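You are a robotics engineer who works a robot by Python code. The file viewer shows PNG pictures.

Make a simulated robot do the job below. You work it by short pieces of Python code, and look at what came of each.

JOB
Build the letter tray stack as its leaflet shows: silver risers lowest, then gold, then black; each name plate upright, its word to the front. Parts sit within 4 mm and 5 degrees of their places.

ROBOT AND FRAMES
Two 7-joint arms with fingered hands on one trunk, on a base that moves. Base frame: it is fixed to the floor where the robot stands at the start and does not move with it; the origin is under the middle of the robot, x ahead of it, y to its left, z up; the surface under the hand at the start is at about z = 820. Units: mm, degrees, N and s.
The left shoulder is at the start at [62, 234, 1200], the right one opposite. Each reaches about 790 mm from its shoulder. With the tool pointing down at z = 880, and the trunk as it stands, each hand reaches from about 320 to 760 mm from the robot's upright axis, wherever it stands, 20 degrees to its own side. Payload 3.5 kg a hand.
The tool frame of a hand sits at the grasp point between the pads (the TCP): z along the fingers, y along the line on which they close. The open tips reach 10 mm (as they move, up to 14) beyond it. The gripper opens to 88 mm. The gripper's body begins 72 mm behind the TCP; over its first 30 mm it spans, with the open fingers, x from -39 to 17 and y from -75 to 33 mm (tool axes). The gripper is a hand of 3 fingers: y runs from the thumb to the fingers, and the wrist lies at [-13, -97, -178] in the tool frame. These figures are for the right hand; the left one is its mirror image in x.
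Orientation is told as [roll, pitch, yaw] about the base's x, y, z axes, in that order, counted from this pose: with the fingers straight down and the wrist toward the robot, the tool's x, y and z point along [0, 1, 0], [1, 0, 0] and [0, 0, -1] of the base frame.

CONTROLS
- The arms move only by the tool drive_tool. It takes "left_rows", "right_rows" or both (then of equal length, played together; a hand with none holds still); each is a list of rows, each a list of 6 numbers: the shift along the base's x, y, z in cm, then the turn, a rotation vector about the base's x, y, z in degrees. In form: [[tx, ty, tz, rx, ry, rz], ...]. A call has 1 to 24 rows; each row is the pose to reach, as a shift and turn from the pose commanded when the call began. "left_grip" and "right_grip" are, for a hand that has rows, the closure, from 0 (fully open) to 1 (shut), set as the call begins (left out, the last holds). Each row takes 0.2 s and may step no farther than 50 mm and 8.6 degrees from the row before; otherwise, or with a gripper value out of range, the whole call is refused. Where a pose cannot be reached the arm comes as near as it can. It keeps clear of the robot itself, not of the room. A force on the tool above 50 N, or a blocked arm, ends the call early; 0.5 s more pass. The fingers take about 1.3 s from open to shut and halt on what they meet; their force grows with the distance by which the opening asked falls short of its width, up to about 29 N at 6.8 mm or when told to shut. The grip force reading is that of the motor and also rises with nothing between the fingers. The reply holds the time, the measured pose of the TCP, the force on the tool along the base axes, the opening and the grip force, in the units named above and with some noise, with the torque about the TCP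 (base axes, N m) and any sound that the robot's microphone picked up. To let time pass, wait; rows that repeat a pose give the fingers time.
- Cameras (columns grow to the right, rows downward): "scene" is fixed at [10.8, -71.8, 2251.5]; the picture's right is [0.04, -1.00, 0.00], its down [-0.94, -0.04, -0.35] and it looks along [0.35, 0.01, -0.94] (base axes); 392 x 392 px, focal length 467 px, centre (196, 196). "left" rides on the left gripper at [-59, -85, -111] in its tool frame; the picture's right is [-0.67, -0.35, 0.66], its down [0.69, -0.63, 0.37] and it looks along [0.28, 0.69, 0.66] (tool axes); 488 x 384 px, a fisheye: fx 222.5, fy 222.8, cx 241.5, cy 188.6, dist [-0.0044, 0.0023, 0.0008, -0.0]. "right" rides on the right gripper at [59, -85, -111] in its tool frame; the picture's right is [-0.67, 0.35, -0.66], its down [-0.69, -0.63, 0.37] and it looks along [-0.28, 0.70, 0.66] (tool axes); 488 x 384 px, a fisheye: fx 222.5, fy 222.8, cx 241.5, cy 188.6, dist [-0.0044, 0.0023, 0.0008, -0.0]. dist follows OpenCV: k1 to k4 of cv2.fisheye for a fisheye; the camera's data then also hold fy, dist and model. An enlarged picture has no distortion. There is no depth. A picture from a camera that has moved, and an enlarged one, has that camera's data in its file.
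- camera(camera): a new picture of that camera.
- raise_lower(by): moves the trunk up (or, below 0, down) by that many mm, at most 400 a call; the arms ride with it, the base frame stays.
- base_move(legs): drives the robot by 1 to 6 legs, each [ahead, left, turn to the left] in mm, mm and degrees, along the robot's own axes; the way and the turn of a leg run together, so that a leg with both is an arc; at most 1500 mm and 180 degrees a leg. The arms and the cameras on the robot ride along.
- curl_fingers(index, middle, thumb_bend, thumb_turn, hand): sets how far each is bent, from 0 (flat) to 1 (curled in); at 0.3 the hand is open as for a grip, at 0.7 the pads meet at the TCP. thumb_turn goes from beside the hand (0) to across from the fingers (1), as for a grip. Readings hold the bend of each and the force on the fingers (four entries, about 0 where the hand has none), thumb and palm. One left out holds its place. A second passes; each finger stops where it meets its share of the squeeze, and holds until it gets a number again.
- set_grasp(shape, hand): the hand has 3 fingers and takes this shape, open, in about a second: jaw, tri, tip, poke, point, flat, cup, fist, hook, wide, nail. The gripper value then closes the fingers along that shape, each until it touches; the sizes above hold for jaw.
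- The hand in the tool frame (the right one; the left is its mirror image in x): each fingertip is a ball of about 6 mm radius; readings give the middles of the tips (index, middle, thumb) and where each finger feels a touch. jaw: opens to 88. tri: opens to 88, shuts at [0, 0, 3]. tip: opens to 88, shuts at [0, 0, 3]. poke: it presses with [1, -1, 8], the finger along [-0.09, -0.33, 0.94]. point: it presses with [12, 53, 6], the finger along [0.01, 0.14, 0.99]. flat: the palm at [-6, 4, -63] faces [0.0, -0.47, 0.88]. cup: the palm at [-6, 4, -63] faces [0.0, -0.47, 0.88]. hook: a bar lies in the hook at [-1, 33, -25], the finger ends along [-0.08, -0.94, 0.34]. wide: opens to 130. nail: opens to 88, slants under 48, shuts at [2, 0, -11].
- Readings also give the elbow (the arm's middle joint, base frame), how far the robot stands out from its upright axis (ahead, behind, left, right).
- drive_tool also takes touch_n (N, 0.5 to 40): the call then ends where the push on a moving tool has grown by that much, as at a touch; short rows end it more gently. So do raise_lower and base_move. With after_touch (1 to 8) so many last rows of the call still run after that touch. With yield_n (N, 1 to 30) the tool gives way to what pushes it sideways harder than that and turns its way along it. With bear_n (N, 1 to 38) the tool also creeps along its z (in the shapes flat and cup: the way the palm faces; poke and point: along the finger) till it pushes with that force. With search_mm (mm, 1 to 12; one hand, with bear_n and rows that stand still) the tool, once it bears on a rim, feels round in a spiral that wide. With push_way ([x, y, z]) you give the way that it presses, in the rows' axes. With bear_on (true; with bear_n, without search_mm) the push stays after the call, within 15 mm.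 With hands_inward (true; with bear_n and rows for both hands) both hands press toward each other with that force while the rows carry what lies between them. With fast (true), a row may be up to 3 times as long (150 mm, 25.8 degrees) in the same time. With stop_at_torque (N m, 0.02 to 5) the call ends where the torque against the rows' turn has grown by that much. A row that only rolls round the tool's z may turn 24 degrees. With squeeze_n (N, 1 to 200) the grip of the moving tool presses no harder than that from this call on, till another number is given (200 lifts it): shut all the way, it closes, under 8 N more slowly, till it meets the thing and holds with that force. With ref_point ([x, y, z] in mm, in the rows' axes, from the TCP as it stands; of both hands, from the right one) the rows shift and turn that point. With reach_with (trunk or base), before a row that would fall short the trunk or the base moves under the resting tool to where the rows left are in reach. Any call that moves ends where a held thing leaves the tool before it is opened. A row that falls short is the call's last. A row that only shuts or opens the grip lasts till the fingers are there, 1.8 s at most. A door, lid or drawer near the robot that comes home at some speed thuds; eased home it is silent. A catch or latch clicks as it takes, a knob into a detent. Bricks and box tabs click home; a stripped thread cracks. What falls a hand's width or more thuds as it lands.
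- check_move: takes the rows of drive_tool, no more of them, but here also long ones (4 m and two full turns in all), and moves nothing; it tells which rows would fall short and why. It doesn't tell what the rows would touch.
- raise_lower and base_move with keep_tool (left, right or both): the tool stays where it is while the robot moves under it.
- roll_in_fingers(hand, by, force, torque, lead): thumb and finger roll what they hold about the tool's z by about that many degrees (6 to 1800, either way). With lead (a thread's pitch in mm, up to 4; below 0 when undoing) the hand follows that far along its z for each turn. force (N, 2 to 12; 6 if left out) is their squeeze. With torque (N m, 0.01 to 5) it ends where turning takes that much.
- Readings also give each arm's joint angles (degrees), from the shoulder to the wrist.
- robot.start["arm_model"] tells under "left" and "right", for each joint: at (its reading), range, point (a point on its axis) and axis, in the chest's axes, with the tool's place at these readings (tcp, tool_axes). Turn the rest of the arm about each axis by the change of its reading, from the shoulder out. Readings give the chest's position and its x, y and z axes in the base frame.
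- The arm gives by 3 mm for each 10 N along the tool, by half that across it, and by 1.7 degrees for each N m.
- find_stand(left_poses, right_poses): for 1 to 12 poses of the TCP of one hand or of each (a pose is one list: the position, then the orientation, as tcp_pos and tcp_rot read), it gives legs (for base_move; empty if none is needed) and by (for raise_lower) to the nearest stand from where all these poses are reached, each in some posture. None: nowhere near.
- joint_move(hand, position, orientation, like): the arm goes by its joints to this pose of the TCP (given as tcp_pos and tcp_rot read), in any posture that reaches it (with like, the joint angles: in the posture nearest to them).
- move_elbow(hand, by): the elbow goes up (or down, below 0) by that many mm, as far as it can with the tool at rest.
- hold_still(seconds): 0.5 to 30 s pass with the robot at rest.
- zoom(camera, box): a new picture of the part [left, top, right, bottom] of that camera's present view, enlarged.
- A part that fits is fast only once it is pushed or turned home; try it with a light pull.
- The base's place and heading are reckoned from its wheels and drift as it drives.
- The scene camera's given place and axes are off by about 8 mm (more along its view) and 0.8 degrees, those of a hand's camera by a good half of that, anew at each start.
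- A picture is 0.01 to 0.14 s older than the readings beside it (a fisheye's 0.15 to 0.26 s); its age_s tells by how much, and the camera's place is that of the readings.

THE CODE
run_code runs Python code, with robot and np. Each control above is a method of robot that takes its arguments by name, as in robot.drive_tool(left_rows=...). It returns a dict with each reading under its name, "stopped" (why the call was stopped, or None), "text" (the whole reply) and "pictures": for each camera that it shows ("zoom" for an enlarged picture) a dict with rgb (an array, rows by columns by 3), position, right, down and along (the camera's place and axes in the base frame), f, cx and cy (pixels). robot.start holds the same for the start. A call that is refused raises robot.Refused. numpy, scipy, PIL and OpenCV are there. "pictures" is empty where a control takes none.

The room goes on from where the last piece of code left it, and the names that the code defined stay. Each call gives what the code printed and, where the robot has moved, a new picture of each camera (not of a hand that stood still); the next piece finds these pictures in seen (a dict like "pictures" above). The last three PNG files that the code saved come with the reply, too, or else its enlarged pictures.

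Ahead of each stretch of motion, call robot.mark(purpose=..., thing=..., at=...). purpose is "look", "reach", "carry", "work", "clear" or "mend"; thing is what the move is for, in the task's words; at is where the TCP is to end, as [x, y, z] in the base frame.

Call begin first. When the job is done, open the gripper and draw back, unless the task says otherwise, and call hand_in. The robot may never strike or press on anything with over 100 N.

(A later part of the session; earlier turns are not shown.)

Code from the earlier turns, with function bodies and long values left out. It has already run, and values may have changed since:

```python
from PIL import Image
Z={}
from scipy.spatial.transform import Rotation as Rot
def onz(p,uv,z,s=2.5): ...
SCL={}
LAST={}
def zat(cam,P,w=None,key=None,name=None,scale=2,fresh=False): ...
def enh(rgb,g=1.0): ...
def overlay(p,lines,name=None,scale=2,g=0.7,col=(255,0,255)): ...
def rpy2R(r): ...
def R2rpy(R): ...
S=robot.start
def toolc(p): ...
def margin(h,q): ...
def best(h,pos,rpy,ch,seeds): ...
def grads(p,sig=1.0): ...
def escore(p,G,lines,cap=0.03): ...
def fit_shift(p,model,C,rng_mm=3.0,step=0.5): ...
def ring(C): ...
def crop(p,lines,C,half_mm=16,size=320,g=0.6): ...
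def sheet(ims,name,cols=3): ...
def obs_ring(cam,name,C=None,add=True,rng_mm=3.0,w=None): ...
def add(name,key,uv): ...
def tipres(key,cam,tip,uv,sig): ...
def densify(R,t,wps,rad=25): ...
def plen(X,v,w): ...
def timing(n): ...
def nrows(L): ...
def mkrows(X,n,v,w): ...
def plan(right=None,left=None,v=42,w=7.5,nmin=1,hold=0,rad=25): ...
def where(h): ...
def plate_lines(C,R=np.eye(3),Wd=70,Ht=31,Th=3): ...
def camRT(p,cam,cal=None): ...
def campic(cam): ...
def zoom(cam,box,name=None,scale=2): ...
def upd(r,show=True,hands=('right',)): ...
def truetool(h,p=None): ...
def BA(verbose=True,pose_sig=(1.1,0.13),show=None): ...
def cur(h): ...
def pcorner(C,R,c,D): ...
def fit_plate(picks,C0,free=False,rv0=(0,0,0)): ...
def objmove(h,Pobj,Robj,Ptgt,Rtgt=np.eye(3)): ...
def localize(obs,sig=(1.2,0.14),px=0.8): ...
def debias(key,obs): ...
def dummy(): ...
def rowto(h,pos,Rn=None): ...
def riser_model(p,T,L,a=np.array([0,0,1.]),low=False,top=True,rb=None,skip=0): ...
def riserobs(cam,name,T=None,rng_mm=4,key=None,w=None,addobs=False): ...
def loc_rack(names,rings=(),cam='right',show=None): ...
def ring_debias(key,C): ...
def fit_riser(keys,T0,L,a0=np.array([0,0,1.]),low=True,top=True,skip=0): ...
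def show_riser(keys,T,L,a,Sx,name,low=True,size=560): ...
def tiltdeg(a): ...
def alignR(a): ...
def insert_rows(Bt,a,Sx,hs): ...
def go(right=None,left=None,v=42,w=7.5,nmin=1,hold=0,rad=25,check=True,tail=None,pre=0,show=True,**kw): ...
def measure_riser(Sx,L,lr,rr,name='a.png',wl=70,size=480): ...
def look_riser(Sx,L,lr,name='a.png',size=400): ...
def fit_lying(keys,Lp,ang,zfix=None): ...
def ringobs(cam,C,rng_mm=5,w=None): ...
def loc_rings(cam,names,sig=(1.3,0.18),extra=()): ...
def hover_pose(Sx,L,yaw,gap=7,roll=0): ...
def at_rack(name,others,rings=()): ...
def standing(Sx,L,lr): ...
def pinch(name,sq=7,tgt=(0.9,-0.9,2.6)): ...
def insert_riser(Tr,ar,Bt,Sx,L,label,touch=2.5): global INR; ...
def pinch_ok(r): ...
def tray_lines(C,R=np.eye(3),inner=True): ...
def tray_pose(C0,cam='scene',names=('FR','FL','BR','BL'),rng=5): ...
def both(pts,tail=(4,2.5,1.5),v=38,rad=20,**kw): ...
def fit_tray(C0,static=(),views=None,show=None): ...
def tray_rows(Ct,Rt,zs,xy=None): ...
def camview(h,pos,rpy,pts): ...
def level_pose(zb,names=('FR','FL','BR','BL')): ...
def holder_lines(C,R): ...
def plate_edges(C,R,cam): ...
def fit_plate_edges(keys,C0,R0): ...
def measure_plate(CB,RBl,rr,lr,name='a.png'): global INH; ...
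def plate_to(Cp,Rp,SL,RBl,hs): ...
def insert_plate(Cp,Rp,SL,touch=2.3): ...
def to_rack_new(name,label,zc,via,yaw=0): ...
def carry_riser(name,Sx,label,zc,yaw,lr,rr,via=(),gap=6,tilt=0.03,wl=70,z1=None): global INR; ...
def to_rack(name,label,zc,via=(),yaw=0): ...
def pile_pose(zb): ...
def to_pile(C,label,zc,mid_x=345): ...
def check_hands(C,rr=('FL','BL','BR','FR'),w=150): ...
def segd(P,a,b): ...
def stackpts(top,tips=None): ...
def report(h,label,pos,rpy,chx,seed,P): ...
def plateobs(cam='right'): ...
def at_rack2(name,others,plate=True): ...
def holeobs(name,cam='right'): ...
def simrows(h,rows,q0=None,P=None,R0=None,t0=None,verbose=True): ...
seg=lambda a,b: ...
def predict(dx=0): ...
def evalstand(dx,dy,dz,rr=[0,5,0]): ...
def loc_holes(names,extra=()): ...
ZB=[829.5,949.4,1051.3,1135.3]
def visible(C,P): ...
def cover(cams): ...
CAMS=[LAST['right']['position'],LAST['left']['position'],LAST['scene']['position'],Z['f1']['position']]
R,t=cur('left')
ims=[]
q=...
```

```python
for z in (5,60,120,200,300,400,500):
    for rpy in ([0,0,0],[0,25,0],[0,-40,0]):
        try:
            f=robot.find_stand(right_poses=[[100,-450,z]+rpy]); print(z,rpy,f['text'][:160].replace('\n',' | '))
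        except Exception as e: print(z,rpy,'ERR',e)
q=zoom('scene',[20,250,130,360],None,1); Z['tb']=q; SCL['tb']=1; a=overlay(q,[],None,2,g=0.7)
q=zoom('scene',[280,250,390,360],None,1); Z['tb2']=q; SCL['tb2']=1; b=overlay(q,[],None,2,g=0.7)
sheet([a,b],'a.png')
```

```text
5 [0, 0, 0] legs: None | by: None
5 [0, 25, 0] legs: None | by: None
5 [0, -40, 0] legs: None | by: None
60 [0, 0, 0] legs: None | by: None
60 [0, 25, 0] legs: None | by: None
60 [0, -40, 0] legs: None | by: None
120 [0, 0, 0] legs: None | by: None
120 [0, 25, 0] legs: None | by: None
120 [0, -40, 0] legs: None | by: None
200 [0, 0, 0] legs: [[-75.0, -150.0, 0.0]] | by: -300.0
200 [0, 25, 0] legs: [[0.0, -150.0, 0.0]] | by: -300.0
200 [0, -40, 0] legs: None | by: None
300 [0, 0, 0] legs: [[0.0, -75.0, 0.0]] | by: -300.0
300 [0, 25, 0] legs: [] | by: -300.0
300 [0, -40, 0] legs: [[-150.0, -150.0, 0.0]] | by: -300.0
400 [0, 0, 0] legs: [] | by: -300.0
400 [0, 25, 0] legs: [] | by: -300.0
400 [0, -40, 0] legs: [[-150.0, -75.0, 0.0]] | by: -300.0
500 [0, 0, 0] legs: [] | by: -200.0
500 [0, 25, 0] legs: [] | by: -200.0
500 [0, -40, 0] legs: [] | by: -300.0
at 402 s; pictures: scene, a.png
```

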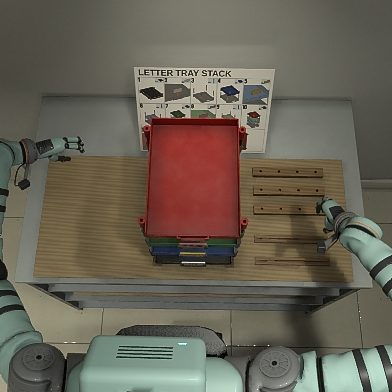

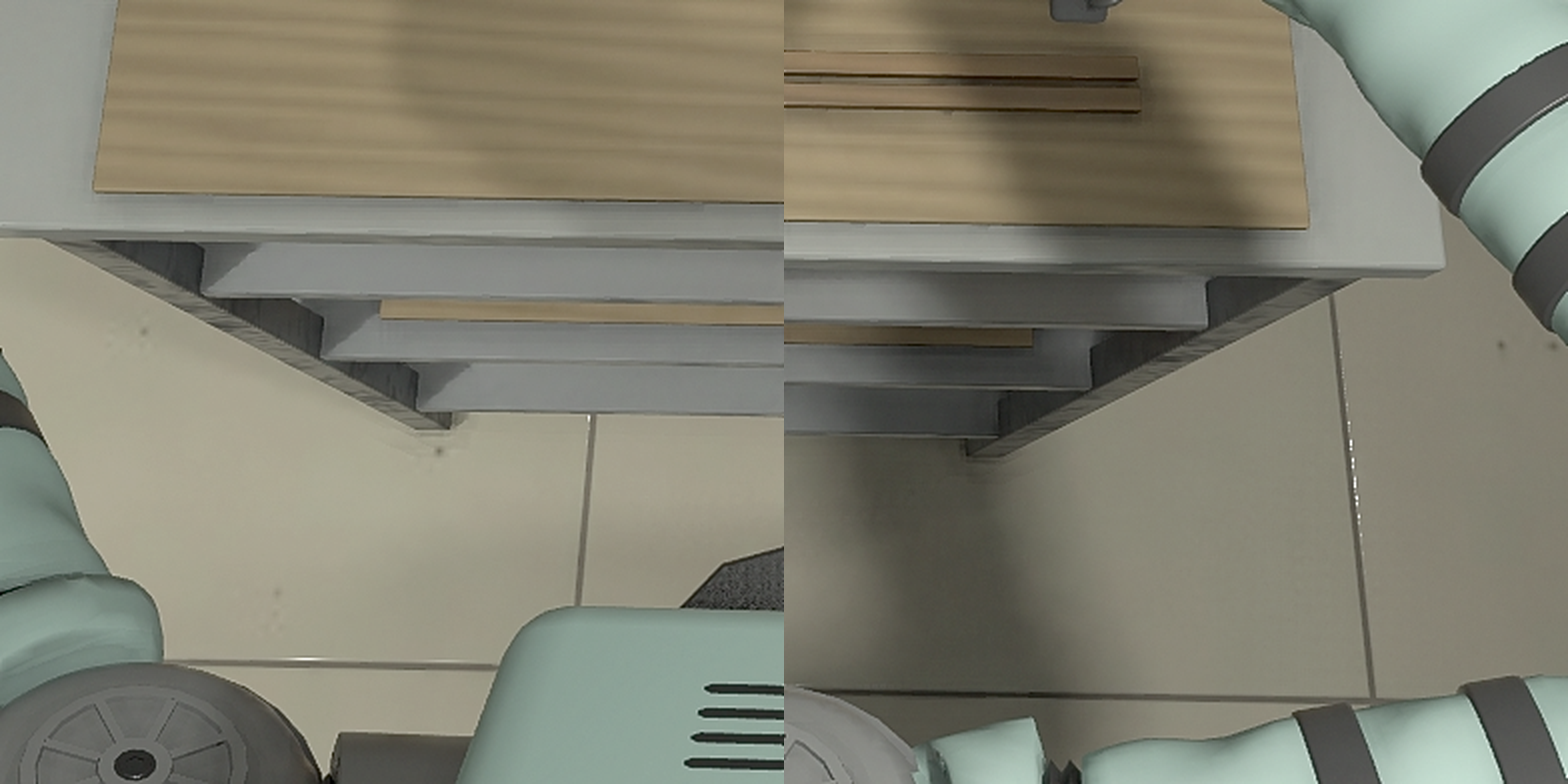

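```python
ims=[]
for cam,P_,w in (('left',[660,0,835],70),('left',[780,80,835],90),('right',[660,-170,835],70),('right',[800,-300,835],80)):
    q=zat(cam,P_,w=w); ims.append(overlay(q,[],None,1.4,g=0.5))
sheet(ims,'a.png',2)
def teal(rgb):
    rgb=rgb.astype(float); r_,g_,b_=rgb[...,0],rgb[...,1],rgb[...,2]
    return (r_<0.62*g_)&(b_>0.7*g_)&(b_<1.15*g_)&(g_>14)
from scipy import ndimage as ndi
def blobs(p,minn=3):
    lab,n=ndi.label(teal(p['rgb'])); out=[]
    for i in range(1,n+1):
        ys,xs=np.nonzero(lab==i)
        if len(xs)>=minn: out.append((int(xs.mean()),int(ys.mean()),len(xs),p['rgb'][ys,xs].mean(0).astype(int).tolist()))
    return out
for cam in ('scene','right','left'): campic(cam); print(cam,blobs(LAST[cam]))
print(onz(Z['tb'],np.array([400,238])/2,826,1),onz(Z['tb'],np.array([440,428])/2,0,1),onz(Z['tb2'],np.array([985-784,456])/2,0,1))
```

```text
scene [(14, 157, 3, [14, 25, 19]), (210, 246, 5, [19, 34, 33]), (205, 248, 4, [18, 34, 28]), (303, 366, 7, [24, 40, 32]), (317, 371, 5, [17, 30, 23]), (323, 384, 3, [19, 31, 24]), (319, 388, 3, [14, 25, 18])]
right []
left [(295, 234, 11, [28, 49, 42])]
[256.55 293.13 826.  ] [274.07 466.25   0.  ] [ 272.38 -600.08    0.  ]
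at 402 s; pictures: a.png
```

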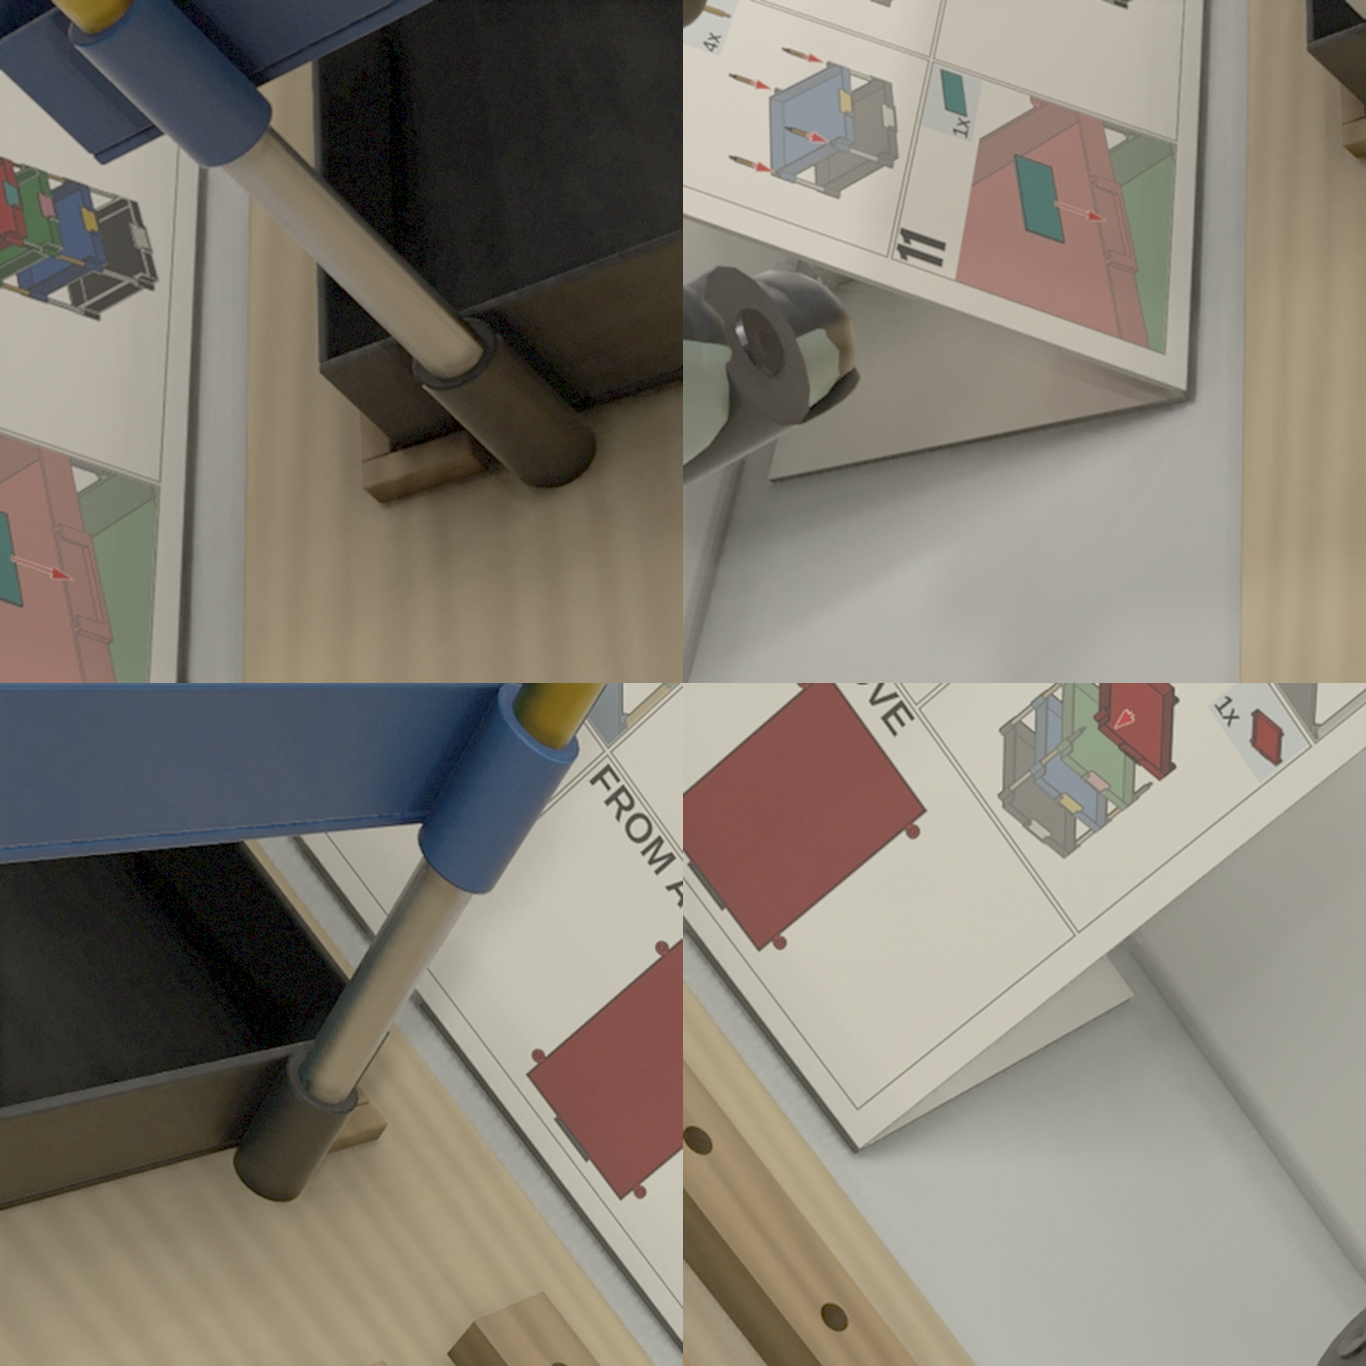

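```python
q=zoom('right',[0,190,110,300],None,1)
for nm,uv in (('grey cabinet corner',(333,507)),('glass cabinet corner',(490,455)),('base front right',(228,170))): print(nm,onz(q,np.array(uv)/1.4,0,1))
print('table corner',onz(q,np.array((552,422))/1.4,826,1))
def onx(p,uv,x):
    a=onz(p,uv,0,1); b=onz(p,uv,500,1); s=(x-a[0])/(b[0]-a[0]); return a+s*(b-a)
for uv in ((205,292),(325,356),(420,406)): print(onx(Z['tb'],np.array(uv)/2,280))
ch=(np.array(S['chest axes']).T,np.array(S['chest position']))
for pos,rpy in (([190,-690,900],[0,-15,40]),([170,-660,860],[0,-15,40]),([170,-600,800],[0,-15,40]),([160,-520,720],[0,-15,40])):
    Rm=rpy2R(rpy); print(pos,'cam',np.round(pos+Rm@[59,-85,-111]),np.round(Rm@[-.28,.7,.66],2),robot.check_move(right_rows=[rowto('right',[330,-560,1020],[0,-5,25]),rowto('right',pos,rpy)])['text'][:120])
dummy()
```

```text
grey cabinet corner [ -45.47 -817.02    0.  ]
glass cabinet corner [  102.83 -1051.52     0.  ]
base front right [ 168.32 -180.73    0.  ]
table corner [ 260.92 -606.23  826.  ]
[280.   469.59 519.85]
[280.   467.54 289.92]
[280.   464.7   65.91]
[190, -690, 900] cam [  67. -716.  985.] [ 0.83  0.33 -0.46] right hand would fall short: row 2 (row 2: the arm is stretched; short by 8.0 mm and 1.0 degrees; the last pose is in re
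[170, -660, 860] cam [  47. -686.  945.] [ 0.83  0.33 -0.46] every row is in reach
right fingertips at the last pose, as now bent (base frame): [[188.0, -639.0, 863.0], [197.0, -651
[170, -600, 800] cam [  47. -626.  885.] [ 0.83  0.33 -0.46] every row is in reach
right fingertips at the last pose, as now bent (base frame): [[188.0, -579.0, 803.0], [197.0, -591
[160, -520, 720] cam [  37. -546.  805.] [ 0.83  0.33 -0.46] every row is in reach
right fingertips at the last pose, as now bent (base frame): [[178.0, -499.0, 723.0], [187.0, -511
at 402 s; pictures: scene, _.png
```

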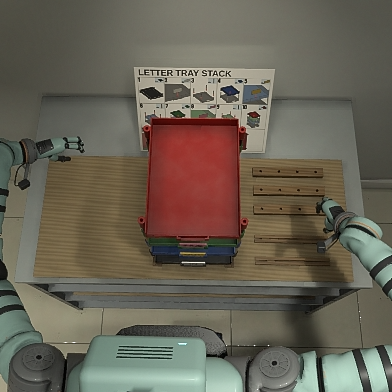

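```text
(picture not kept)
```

```python
Rl,tl=cur('left')
wr=[([265,-545,1000],[0,-8,28],70),([180,-628,850],[0,-15,40])]
rows=plan(wr,None,40,7.5)['right_rows']; simrows('right',rows,None,np.array([[-45,-817,z] for z in range(600,1400,40)]+[[x,-817,1320] for x in range(-400,-45,40)],float))
robot.mark(purpose='look',thing='teal POST name plate',at=[180,-628,850])
r=go(right=wr,left=[(tl+[0,0,-135],None)],v=40)
for cam in ('scene','right','left'): campic(cam); print(cam,blobs(LAST[cam]))
ims=[]
for P_ in ([400,-150,840],[560,-150,840]):
    q=zat('left',P_,w=90); ims.append(overlay(q,[],None,1.4,g=0.4))
sheet(ims,'a.png',2)
Image.fromarray(enh(LAST['right']['rgb'],0.5)).resize((1220,960),Image.LANCZOS).save('b.png')
```

```text
[ 372. -415. 1075.] elb [  19. -525. 1353.] clear 299 q [ 55. 108. -69. 117.  96. -36.  29.] 0.0
[ 350. -441. 1060.] elb [  -0. -523. 1364.] clear 298 q [ 52. 113. -73. 116. 107. -26.   7.] 0.0
[ 328. -466. 1046.] elb [ -14. -520. 1370.] clear 298 q [ 53. 116. -81. 114. 131. -20. -26.] 0.0
[ 305. -492. 1031.] elb [ -25. -520. 1369.] clear 297 q [ 60. 117. -95. 111. 159. -21. -60.] 0.0
[ 283. -517. 1015.] elb [ -45. -524. 1346.] clear 285 q [  97.  120. -133.  104.  164.  -29.  -71.] 0.0
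[ 261. -538.  998.] elb [ -62. -524. 1328.] clear 272 q [ 110.  124. -147.  100.  164.  -35.  -76.] 7.8
[ 238. -553.  984.] elb [ -69. -523. 1328.] clear 264 q [ 107.  125. -147.   99.  164.  -35.  -81.] 26.4
[ 218. -564.  968.] elb [ -69. -522. 1333.] clear 260 q [ 104.  125. -147.   99.  164.  -33.  -86.] 47.5
[ 200. -573.  952.] elb [ -61. -523. 1338.] clear 258 q [  99.  123. -147.   99.  164.  -30.  -90.] 69.9
[ 185. -583.  935.] elb [ -43. -525. 1343.] clear 258 q [  95.  119. -147.   98.  164.  -29.  -92.] 92.9
[ 171. -600.  934.] elb [ -15. -527. 1345.] clear 254 q [  93.  113. -147.   90.  164.  -40.  -83.] 113.8
[ 167. -603.  928.] elb [  -6. -527. 1345.] clear 256 q [  91.  111. -147.   90.  164.  -39.  -83.] 121.4
t 405.8 stopped: None
  right [180.1, -629.8, 852.7] [0.0, -14.9, 39.9] F [-0.5, 0.1, -0.7] T [-0.01, -0.02, 0.02] w 39.3 g 0.0 
     q [-9.5, 51.2, 33.8, 46.1, 135.2, -105.7, -71.6] elb [-48.1, -487.8, 1085.7] ff [0.1, 0.0, 0.0, 0.0, 0.0, 0.0] tips [[5.1, 25.3, 3.8], [-10.5, 26.1, 2.1], [-0.2, -27.5, 3.0]]
  left [559.7, 267.3, 960.6] [-0.2, -25.2, -62.1] F [0.2, 0.7, 0.2] T [-0.02, 0.0, -0.02] w 32.6 g 0.0 
     q [46.2, 38.2, -19.0, 45.2, 128.5, -78.2, -58.3] elb [211.9, 387.3, 1116.5] ff [0.0, 0.1, 0.0, 0.0, 0.0, 0.1] tips [[-5.1, 23.0, 4.1], [10.1, 21.6, 3.3], [0.5, -23.1, 2.0]]
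    left joints allow a turn about the tool's z of [10.0, -40.0]
    right joints allow a turn about the tool's z of [240.0, -30.0]
scene [(210, 246, 5, [19, 34, 33]), (205, 248, 4, [18, 34, 29])]
right [(275, 4, 48, [11, 21, 20]), (281, 10, 3, [13, 23, 20]), (284, 13, 6, [14, 24, 20]), (0, 165, 4, [8, 16, 14])]
left [(292, 0, 4, [16, 28, 27]), (280, 12, 5, [16, 28, 25]), (265, 26, 12, [15, 27, 23]), (254, 38, 9, [16, 28, 26]), (237, 181, 3, [30, 51, 43]), (249, 197, 20, [28, 51, 46])]
at 406 s; pictures: scene, right, left, a.png, b.png
```

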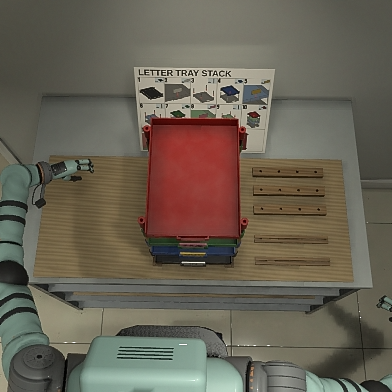

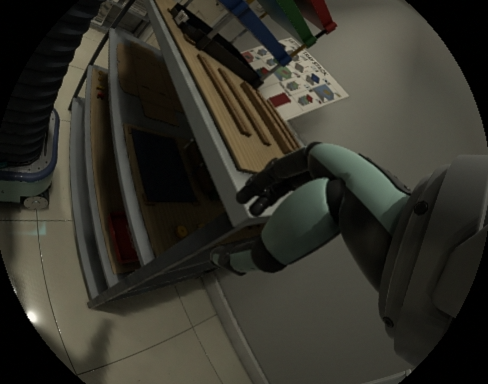

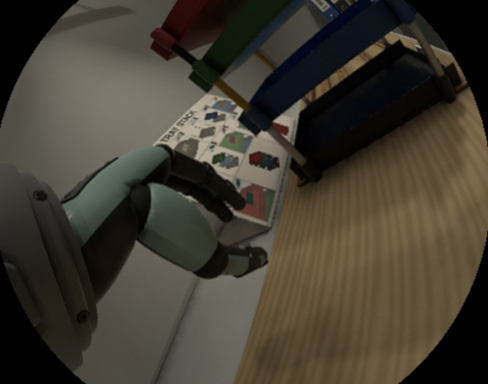

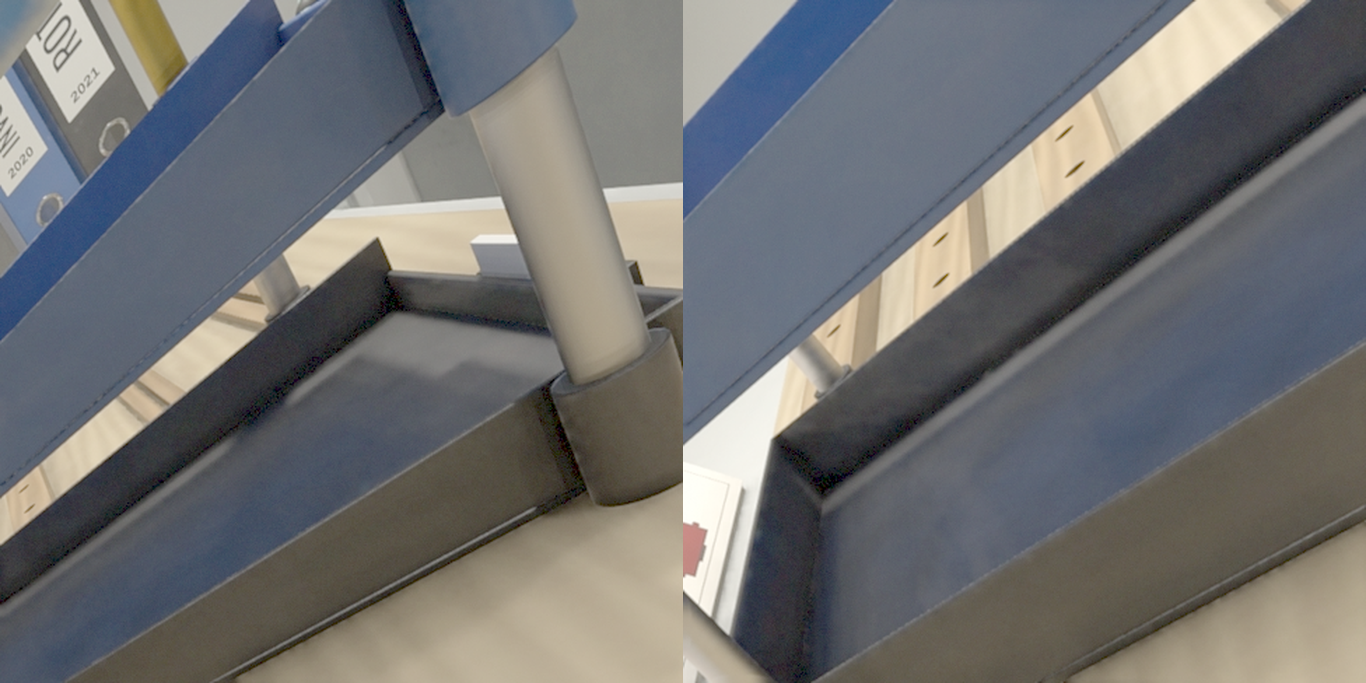

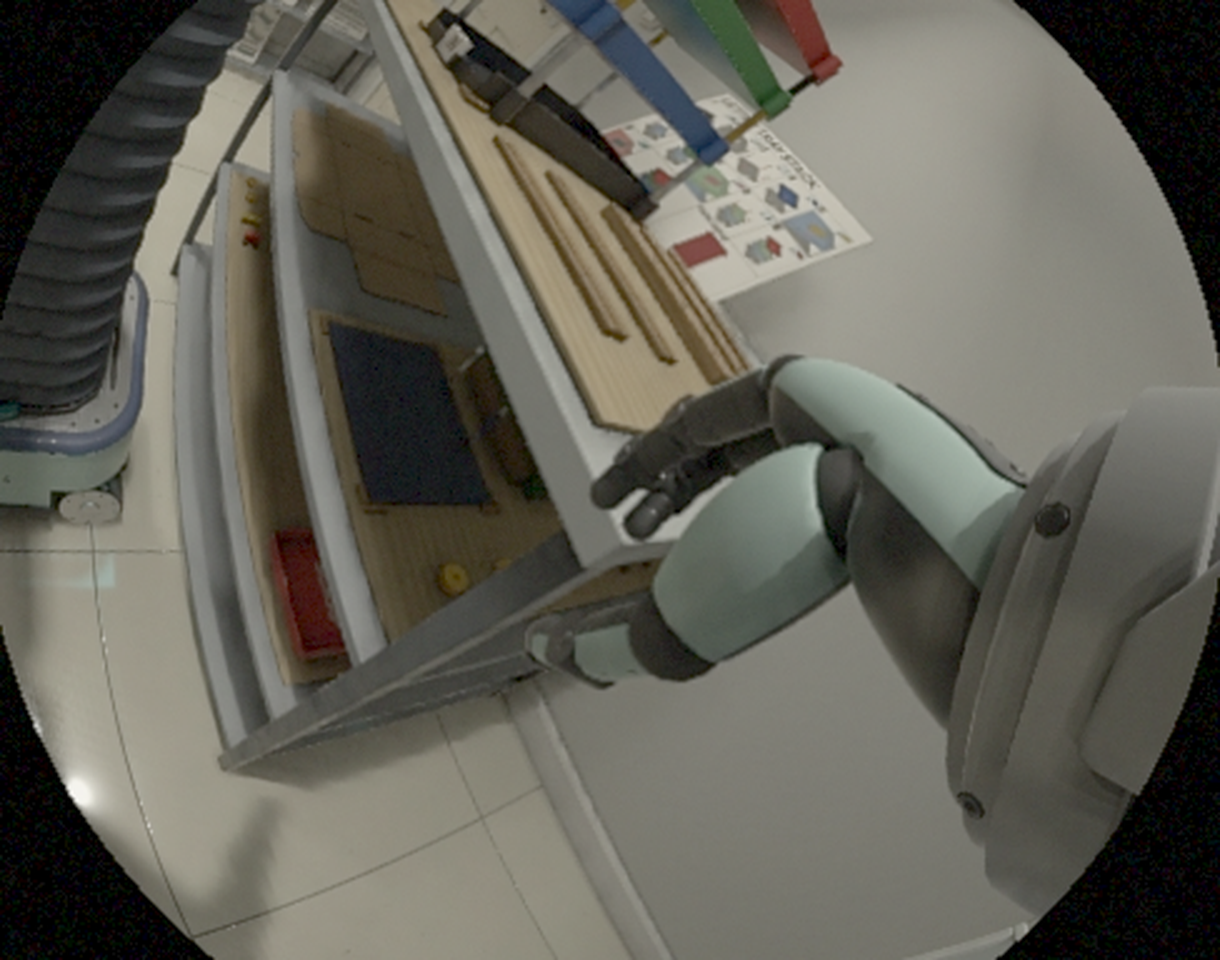

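```python
q=zoom('right',[0,135,60,195],None,1); Z['f3']=q; SCL['f3']=1; a=overlay(q,[],None,1.6,g=0.55)
q=zoom('right',[0,150,30,180],None,1); Z['f4']=q; SCL['f4']=1; b=overlay(q,[],None,1.6,g=0.55)
sheet([a,b],'a.png')
print(blobs(Z['f3'],20),blobs(Z['f4'],20))
ims=[]
for box in ([60,20,190,150],[60,120,190,250],[60,200,190,330],[120,254,250,384]):
    q=zoom('right',box,None,1); ims.append(overlay(q,[],None,1.3,g=0.45)); print(blobs(q,20))
sheet(ims,'b.png',2)
```

```text
[(306, 57, 70, [10, 18, 17]), (335, 59, 34, [10, 18, 17]), (255, 100, 26, [11, 19, 17]), (270, 102, 50, [11, 18, 17]), (292, 102, 23, [11, 19, 18]), (314, 105, 106, [9, 17, 16]), (337, 104, 41, [9, 16, 15]), (153, 125, 33, [10, 17, 16]), (251, 141, 982, [11, 19, 18]), (86, 159, 33, [9, 17, 16]), (375, 166, 35, [12, 21, 20]), (237, 179, 1054, [11, 21, 20]), (364, 191, 27, [10, 17, 16]), (111, 202, 24, [9, 16, 15]), (266, 224, 3671, [9, 19, 18]), (189, 232, 78, [9, 16, 15]), (42, 241, 904, [3, 18, 16]), (140, 238, 35, [8, 16, 15]), (184, 242, 74, [9, 18, 17]), (283, 247, 46, [13, 24, 24]), (43, 311, 66, [9, 17, 15]), (103, 314, 31, [9, 17, 14]), (134, 316, 24, [10, 19, 16]), (156, 317, 27, [10, 18, 15])] [(223, 112, 21, [13, 23, 22]), (259, 118, 36, [12, 21, 19]), (288, 122, 30, [16, 28, 27]), (323, 126, 86, [20, 35, 34]), (379, 133, 303, [21, 35, 34]), (461, 135, 427, [19, 33, 32]), (9, 149, 49, [11, 19, 18]), (22, 151, 30, [10, 18, 18]), (32, 151, 26, [10, 17, 17]), (64, 156, 203, [11, 20, 19]), (106, 162, 88, [12, 20, 19]), (85, 163, 20, [13, 21, 20]), (135, 165, 25, [10, 18, 17]), (146, 167, 26, [13, 23, 22]), (396, 196, 4178, [20, 36, 36]), (80, 236, 5505, [7, 29, 26]), (180, 223, 114, [12, 22, 22]), (278, 234, 641, [17, 33, 32]), (156, 235, 31, [10, 18, 17]), (411, 241, 468, [19, 35, 35]), (12,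 251, 287, [3, 23, 21]), (74, 253, 84, [12, 25, 21]), (126, 268, 138, [11, 19, 16]), (40, 269, 26, [10, 18, 15]), (16, 271, 142, [10, 18, 15]), (86, 352, 549, [19, 34, 31]), (227, 359, 228, [19, 34, 31]), (310, 363, 90, [20, 34, 31]), (344, 365, 44, [19, 34, 31]), (415, 369, 57, [20, 34, 30]), (477, 372, 23, [19, 33, 30])]
[(19, 335, 47, [10, 17, 17]), (44, 337, 53, [10, 18, 17]), (32, 370, 89, [10, 18, 18]), (5, 401, 20, [10, 17, 17]), (30, 401, 99, [9, 17, 17]), (82, 416, 23, [12, 22, 21]), (19, 428, 180, [11, 20, 20]), (32, 457, 953, [8, 17, 17]), (10, 475, 31, [12, 21, 21])]
[]
[]
[]
at 406 s; pictures: a.png, b.png
```

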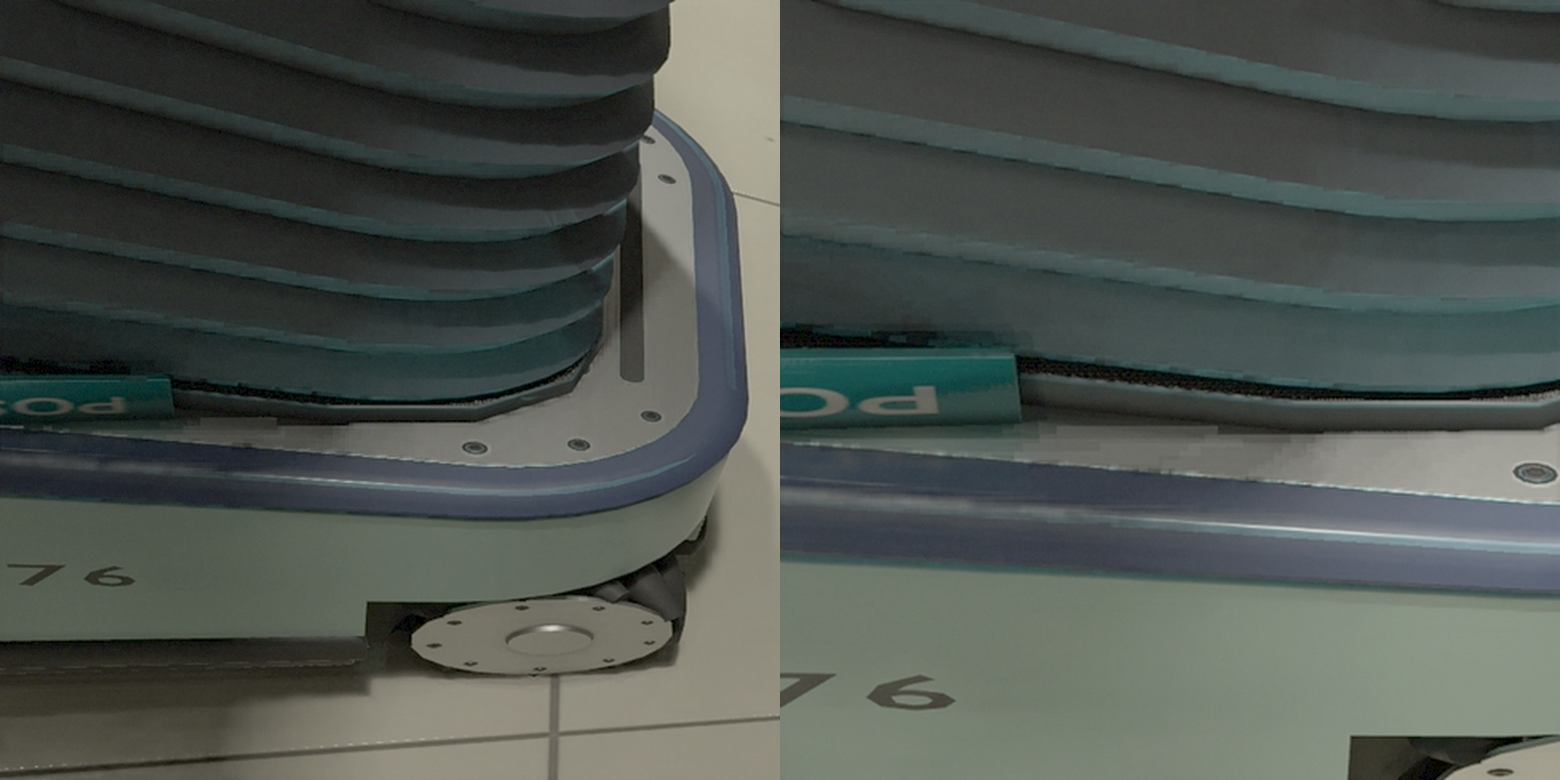

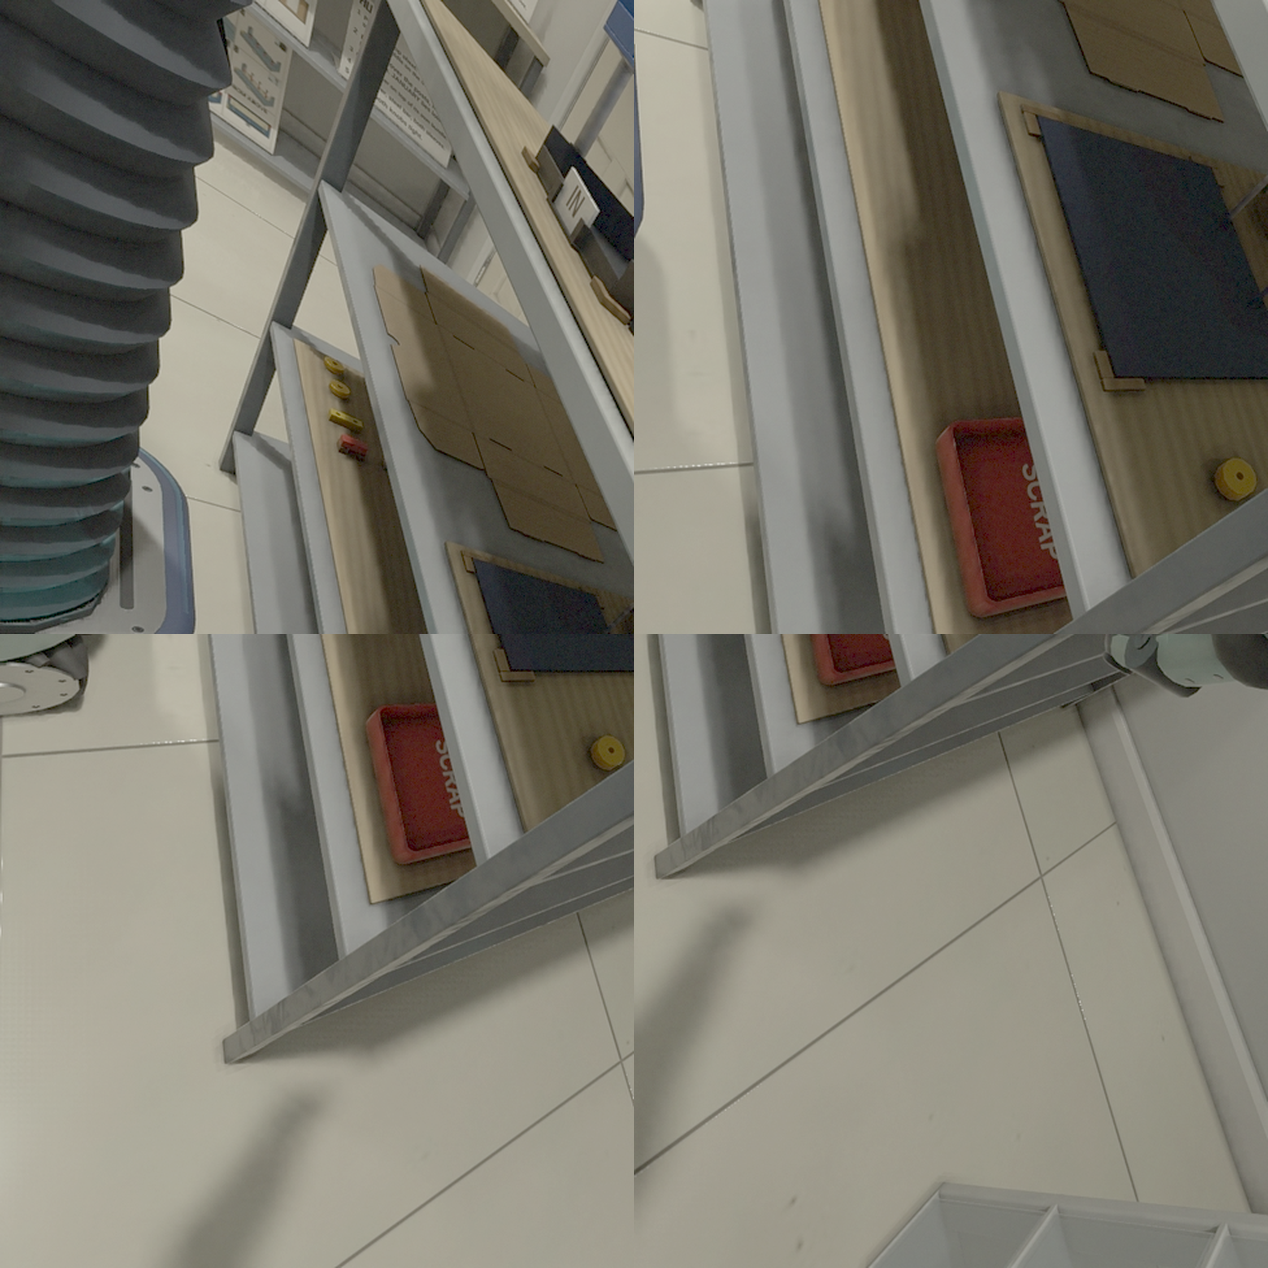

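```python
q=Z['f3']; print(q['position'],S['robot x, y, heading'],S['stands out'])
def ony(p,uv,y):
    a=onz(p,uv,0,1); b=onz(p,uv,500,1); s=(y-a[1])/(b[1]-a[1]); return a+s*(b-a)
F=lambda u,v:np.array([u,v])/1.6
print('tile line at wheel',onz(q,F(555,690),0,1))
for nm,uv in (('hub',(553,638)),('rim bottom',(545,672)),('rim top',(540,597)),('rim left',(412,640)),('rim right',(672,628)),('skirt bottom',(200,638)),('bumper low',(300,505)),('deck edge',(300,450))):
    print(nm,[np.round(ony(q,F(*uv),y)).tolist() for y in (-170,-185,-200)])
for nm,uv in (('plate top',(170,379)),('plate bottom',(173,417)),('plate top2',(2,378)),('plate bot2',(2,424)),('ring bottom',(420,420)),('ring top',(420,405))):
    print(nm,[np.round(onz(q,F(*uv),z,1)).tolist() for z in (160,180,200,220,240)])
print({k:v for k,v in robot.start.items() if k not in('pictures','text','arm_model')}.keys())
print(robot.start['text'][:200]); dummy()
```

```text
[  57.7 -654.9  936.3] [-42.1, 3.3, -0.1] [637.0, 246.0, 472.0, 789.0]
tile line at wheel [ 118.23 -202.4     0.  ]
hub [[115.0, -170.0, 20.0], [114.0, -185.0, 48.0], [112.0, -200.0, 76.0]]
rim bottom [[116.0, -170.0, -35.0], [114.0, -185.0, -5.0], [112.0, -200.0, 25.0]]
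rim top [[106.0, -170.0, 80.0], [104.0, -185.0, 106.0], [102.0, -200.0, 132.0]]
rim left [[58.0, -170.0, 20.0], [58.0, -185.0, 49.0], [58.0, -200.0, 77.0]]
rim right [[170.0, -170.0, 33.0], [166.0, -185.0, 60.0], [163.0, -200.0, 88.0]]
skirt bottom [[-13.0, -170.0, 28.0], [-10.0, -185.0, 56.0], [-8.0, -200.0, 84.0]]
bumper low [[20.0, -170.0, 180.0], [21.0, -185.0, 203.0], [22.0, -200.0, 227.0]]
deck edge [[20.0, -170.0, 233.0], [21.0, -185.0, 255.0], [22.0, -200.0, 276.0]]
plate top [[-24.0, -79.0, 160.0], [-22.0, -94.0, 180.0], [-20.0, -109.0, 200.0], [-18.0, -123.0, 220.0], [-16.0, -138.0, 240.0]]
plate bottom [[-21.0, -104.0, 160.0], [-19.0, -118.0, 180.0], [-17.0, -133.0, 200.0], [-15.0, -147.0, 220.0], [-13.0, -161.0, 240.0]]
plate top2 [[-65.0, -90.0, 160.0], [-62.0, -104.0, 180.0], [-59.0, -119.0, 200.0], [-56.0, -134.0, 220.0], [-53.0, -148.0, 240.0]]
plate bot2 [[-62.0, -118.0, 160.0], [-59.0, -132.0, 180.0], [-56.0, -146.0, 200.0], [-53.0, -160.0, 220.0], [-50.0, -174.0, 240.0]]
ring bottom [[54.0, -89.0, 160.0], [54.0, -104.0, 180.0], [54.0, -119.0, 200.0], [54.0, -133.0, 220.0], [54.0, -148.0, 240.0]]
ring top [[54.0, -78.0, 160.0], [54.0, -93.0, 180.0], [54.0, -108.0, 200.0], [54.0, -123.0, 220.0], [54.0, -137.0, 240.0]]
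dict_keys(['stopped', 'clock', 'left_tcp_pos', 'left_tcp_rot', 'left_contact_force', 'left_ft_torque', 'left_gripper_width', 'left_grasp_force', 'left_shape', 'left_bend', 'left_finger forces', 'left_fingertips', 'left_joint angles', 'left_elbow', 'right_tcp_pos', 'right_tcp_rot', 'right_contact_force', 'right_ft_torque', 'right_gripper_width', 'right_grasp_force', 'right_shape', 'right_bend', 'right_finger forces', 'right_fingertips', 'right_joint angles', 'right_elbow', 'trunk travel left (down, up)', 'robot x, y, heading', 'stands out', 'chest position', 'chest axes'])
clock: 0.0
left_tcp_pos: [502.9, -74.6, 1160.3]
left_tcp_rot: [0.1, 0.2, -0.1]
left_contact_force: [1.2, -0.5, -0.3]
left_ft_torque: [-0.01, 0.01, 0.01]
left_gripper_width: 87.6
left_grasp_force: 0.1
at 406 s; pictures: _.png
```

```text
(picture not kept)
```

```python
def Rzy(z,y):
    z=np.array(z,float); z/=np.linalg.norm(z); y=np.array(y,float); y-=z*(y@z); y/=np.linalg.norm(y); return np.column_stack([np.cross(y,z),y,z])
def probe(pos,Rm,hand='right'):
    f=robot.find_stand(**{hand+'_poses':[list(map(float,pos))+list(map(float,R2rpy(Rm)))]}); return f['text'].replace('\n',' | ')
for nm,z_,y_ in (('thick45',[0,.7,-.7],[0,1,1]),('thick20',[0,.35,-.94],[0,1,0]),('end45 f-fwd',[0,.7,-.7],[1,0,0]),('end45 f-back',[0,.7,-.7],[-1,0,0]),('end25 f-fwd',[0,.42,-.9],[1,0,0]),('end25 f-back',[0,.42,-.9],[-1,0,0]),('end70 f-back',[0,.94,-.35],[-1,0,0]),('thick45 fingers out',[0,.7,-.7],[0,-1,-1])):
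    for y in (-163,-200,-240):
        print(nm,y,probe([-48,y,255],Rzy(z_,y_)))
print(robot.check_move(right_rows=[rowto('right',[0,-450,700],Rzy([0,.7,-.7],[0,1,1])),rowto('right',[-48,-163,255],Rzy([0,.7,-.7],[0,1,1]))])['text'])
dummy()
```

```text
thick45 -163 legs: None | by: None
thick45 -200 legs: None | by: None
thick45 -240 legs: None | by: None
thick20 -163 legs: [[-75.0, 75.0, 0.0]] | by: -300.0
thick20 -200 legs: [[0.0, 0.0, -15.0]] | by: -300.0
thick20 -240 legs: [[0.0, 0.0, -15.0]] | by: -300.0
end45 f-fwd -163 legs: [[-300.0, 0.0, 0.0]] | by: -300.0
end45 f-fwd -200 legs: [[-300.0, -75.0, 0.0]] | by: -300.0
end45 f-fwd -240 legs: [[-300.0, -75.0, 0.0]] | by: -300.0
end45 f-back -163 legs: [[0.0, 75.0, 0.0]] | by: -300.0
end45 f-back -200 legs: [[0.0, 75.0, 0.0]] | by: -300.0
end45 f-back -240 legs: [] | by: -300.0
end25 f-fwd -163 legs: [[-225.0, 75.0, 0.0]] | by: -300.0
end25 f-fwd -200 legs: [[-300.0, -75.0, 0.0]] | by: -300.0
end25 f-fwd -240 legs: [[-150.0, 0.0, 0.0]] | by: -300.0
end25 f-back -163 legs: [[0.0, 75.0, 0.0]] | by: -300.0
end25 f-back -200 legs: [[0.0, 75.0, 0.0]] | by: -300.0
end25 f-back -240 legs: [] | by: -300.0
end70 f-back -163 legs: None | by: None
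end70 f-back -200 legs: None | by: None
end70 f-back -240 legs: None | by: None
thick45 fingers out -163 legs: [[-75.0, 75.0, 0.0]] | by: -300.0
thick45 fingers out -200 legs: [[-75.0, 0.0, 0.0]] | by: -300.0
thick45 fingers out -240 legs: [[-75.0, 0.0, 0.0]] | by: -300.0
right hand would fall short: row 1, 2 (row 1: the arm is stretched; short by 167.0 mm and 33.0 degrees; no clear posture reaches the last pose from here; with reach_with the robot looks for a place from which the rows are in reach)
right fingertips at the last pose, as now bent (base frame): [[-53.0, -140.0, 270.0], [-38.0, -141.0, 270.0], [-47.0, -178.0, 233.0]]
at 406 s; pictures: scene, _.png
```

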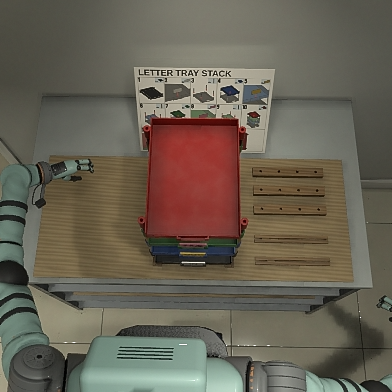

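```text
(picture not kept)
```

```python
import time
def okp(pos,Rm,hand='right'):
    f=robot.find_stand(**{hand+'_poses':[list(map(float,pos))+list(map(float,R2rpy(Rm)))]}); return f['legs']==[]
def nearest(x,z,Rm,lo=-300,hi=-100,hand='right'):
    if not okp([x,lo,z],Rm,hand):
        lo=-250
        if not okp([x,lo,z],Rm,hand): return None
    for _ in range(5):
        m=(lo+hi)/2
        if okp([x,m,z],Rm,hand): lo=m
        else: hi=m
    return round(lo)
t0=time.time()
for nm,z_,y_ in (('end45 f-back',[0,.7,-.7],[-1,0,0]),('end25 f-back',[0,.42,-.9],[-1,0,0]),('thick20',[0,.35,-.94],[0,1,0]),('thick0',[0,0,-1],[0,1,0]),('thick out 20',[0,.35,-.94],[0,-1,0])):
    print(nm,[(z,nearest(-48,z,Rzy(z_,y_))) for z in (255,290,340,420)],round(time.time()-t0))
    if time.time()-t0>200: break
dummy()
```

```text
end45 f-back [(255, -217), (290, None), (340, -188), (420, -188)] 4
end25 f-back [(255, -217), (290, -169), (340, -188), (420, -188)] 10
thick20 [(255, None), (290, None), (340, None), (420, -212)] 13
thick0 [(255, None), (290, -217), (340, -225), (420, -225)] 19
thick out 20 [(255, None), (290, -244), (340, -244), (420, -244)] 24
at 406 s; pictures: scene, _.png
```

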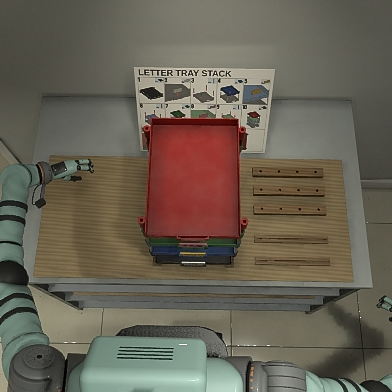

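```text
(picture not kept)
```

```python
def tiltR(a,y_): a=np.radians(a); return Rzy([0,np.sin(a),-np.cos(a)],y_)
t0=time.time()
ys=(-150,-158,-166,-174,-182,-190,-200)
for a in (10,25,40):
    print('end f-back tilt',a,ys)
    for z in (290,280,272,266,260,254):
        print('  ',z,''.join('  o  ' if okp([-48,y,z],tiltR(a,[-1,0,0])) else '  #  ' for y in ys))
print(time.time()-t0); dummy()
```

```text
end f-back tilt 10 (-150, -158, -166, -174, -182, -190, -200)
   290   #    #    #    #    #    #    o  
   280   #    #    #    #    #    #    o  
   272   #    #    #    #    #    #    o  
   266   #    #    #    #    #    #    o  
   260   #    #    #    #    #    #    o  
   254   #    #    #    #    #    #    #  
end f-back tilt 25 (-150, -158, -166, -174, -182, -190, -200)
   290   #    #    o    o    o    o    o  
   280   #    #    o    o    o    o    o  
   272   #    #    o    o    o    o    o  
   266   #    #    o    o    o    o    o  
   260   #    #    #    #    #    #    #  
   254   #    #    #    #    #    #    #  
end f-back tilt 40 (-150, -158, -166, -174, -182, -190, -200)
   290   #    o    o    o    o    o    o  
   280   o    o    o    o    o    o    o  
   272   o    o    o    o    o    o    o  
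   266   o    o    o    o    o    o    o  
   260   #    #    #    #    #    #    #  
   254   #    #    #    #    #    #    #  
35.48131775856018
at 406 s; pictures: scene, _.png
```

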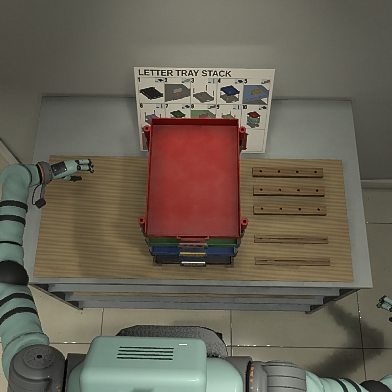

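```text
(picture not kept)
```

```python
def lowest(x,y,Rm,hi=285,lo=235):
    if not okp([x,y,hi],Rm): return None
    for _ in range(6):
        m=(lo+hi)/2
        if okp([x,y,m],Rm): hi=m
        else: lo=m
    return round(hi,1)
tips=np.array(S['right_fingertips'])
for a in (30,40,50,60):
    for b in (-25,0,25):
        Rm=tiltR(a,[-1,0,0]); Rm=Rot.from_rotvec(np.radians(b)*Rm[:,0]).as_matrix()@Rm
        z=lowest(-48,-160,Rm); print(a,b,z,None if z is None else np.round((tips@Rm.T)[:,2]+z,1),np.round(Rm@[-13,-97,-178]))
for a in (40,55):
  for nm,y_ in (('thick',[0,1,1]),('thick out',[0,-1,-1]),('diag',[-1,.7,.7]),('diag out',[-1,-.7,-.7])):
    Rm=tiltR(a,y_); z=lowest(-48,-160,Rm); print(a,nm,z,None if z is None else np.round((tips@Rm.T)[:,2]+z,1))
dummy()
```

```text
30 -25 None None [163. -49. 111.]
30 0 261.6 [255.8 265.  259.1] [ 97. -78. 161.]
30 25 None None [ 13. -90. 182.]
40 -25 267.0 [269.3 280.7 256.1] [163. -67. 101.]
40 0 261.6 [255.4 266.7 259.4] [  97. -104.  145.]
40 25 None None [  13. -120.  163.]
50 -25 267.8 [268.6 281.7 258.7] [163. -84.  87.]
50 0 261.6 [255.3 268.3 259.8] [  97. -128.  124.]
50 25 None None [  13. -147.  140.]
60 -25 285 [284.2 298.7 278. ] [163. -98.  71.]
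60 0 260.8 [254.5 268.8 259.5] [  97. -148.  100.]
60 25 None None [  13. -169.  112.]
40 thick None None
40 thick out None None
40 diag None None
40 diag out None None
55 thick None None
55 thick out None None
55 diag None None
55 diag out 274.8 [255.2 264.8 288.9]
at 406 s; pictures: scene, _.png
```

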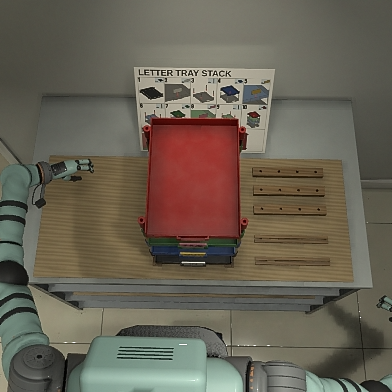

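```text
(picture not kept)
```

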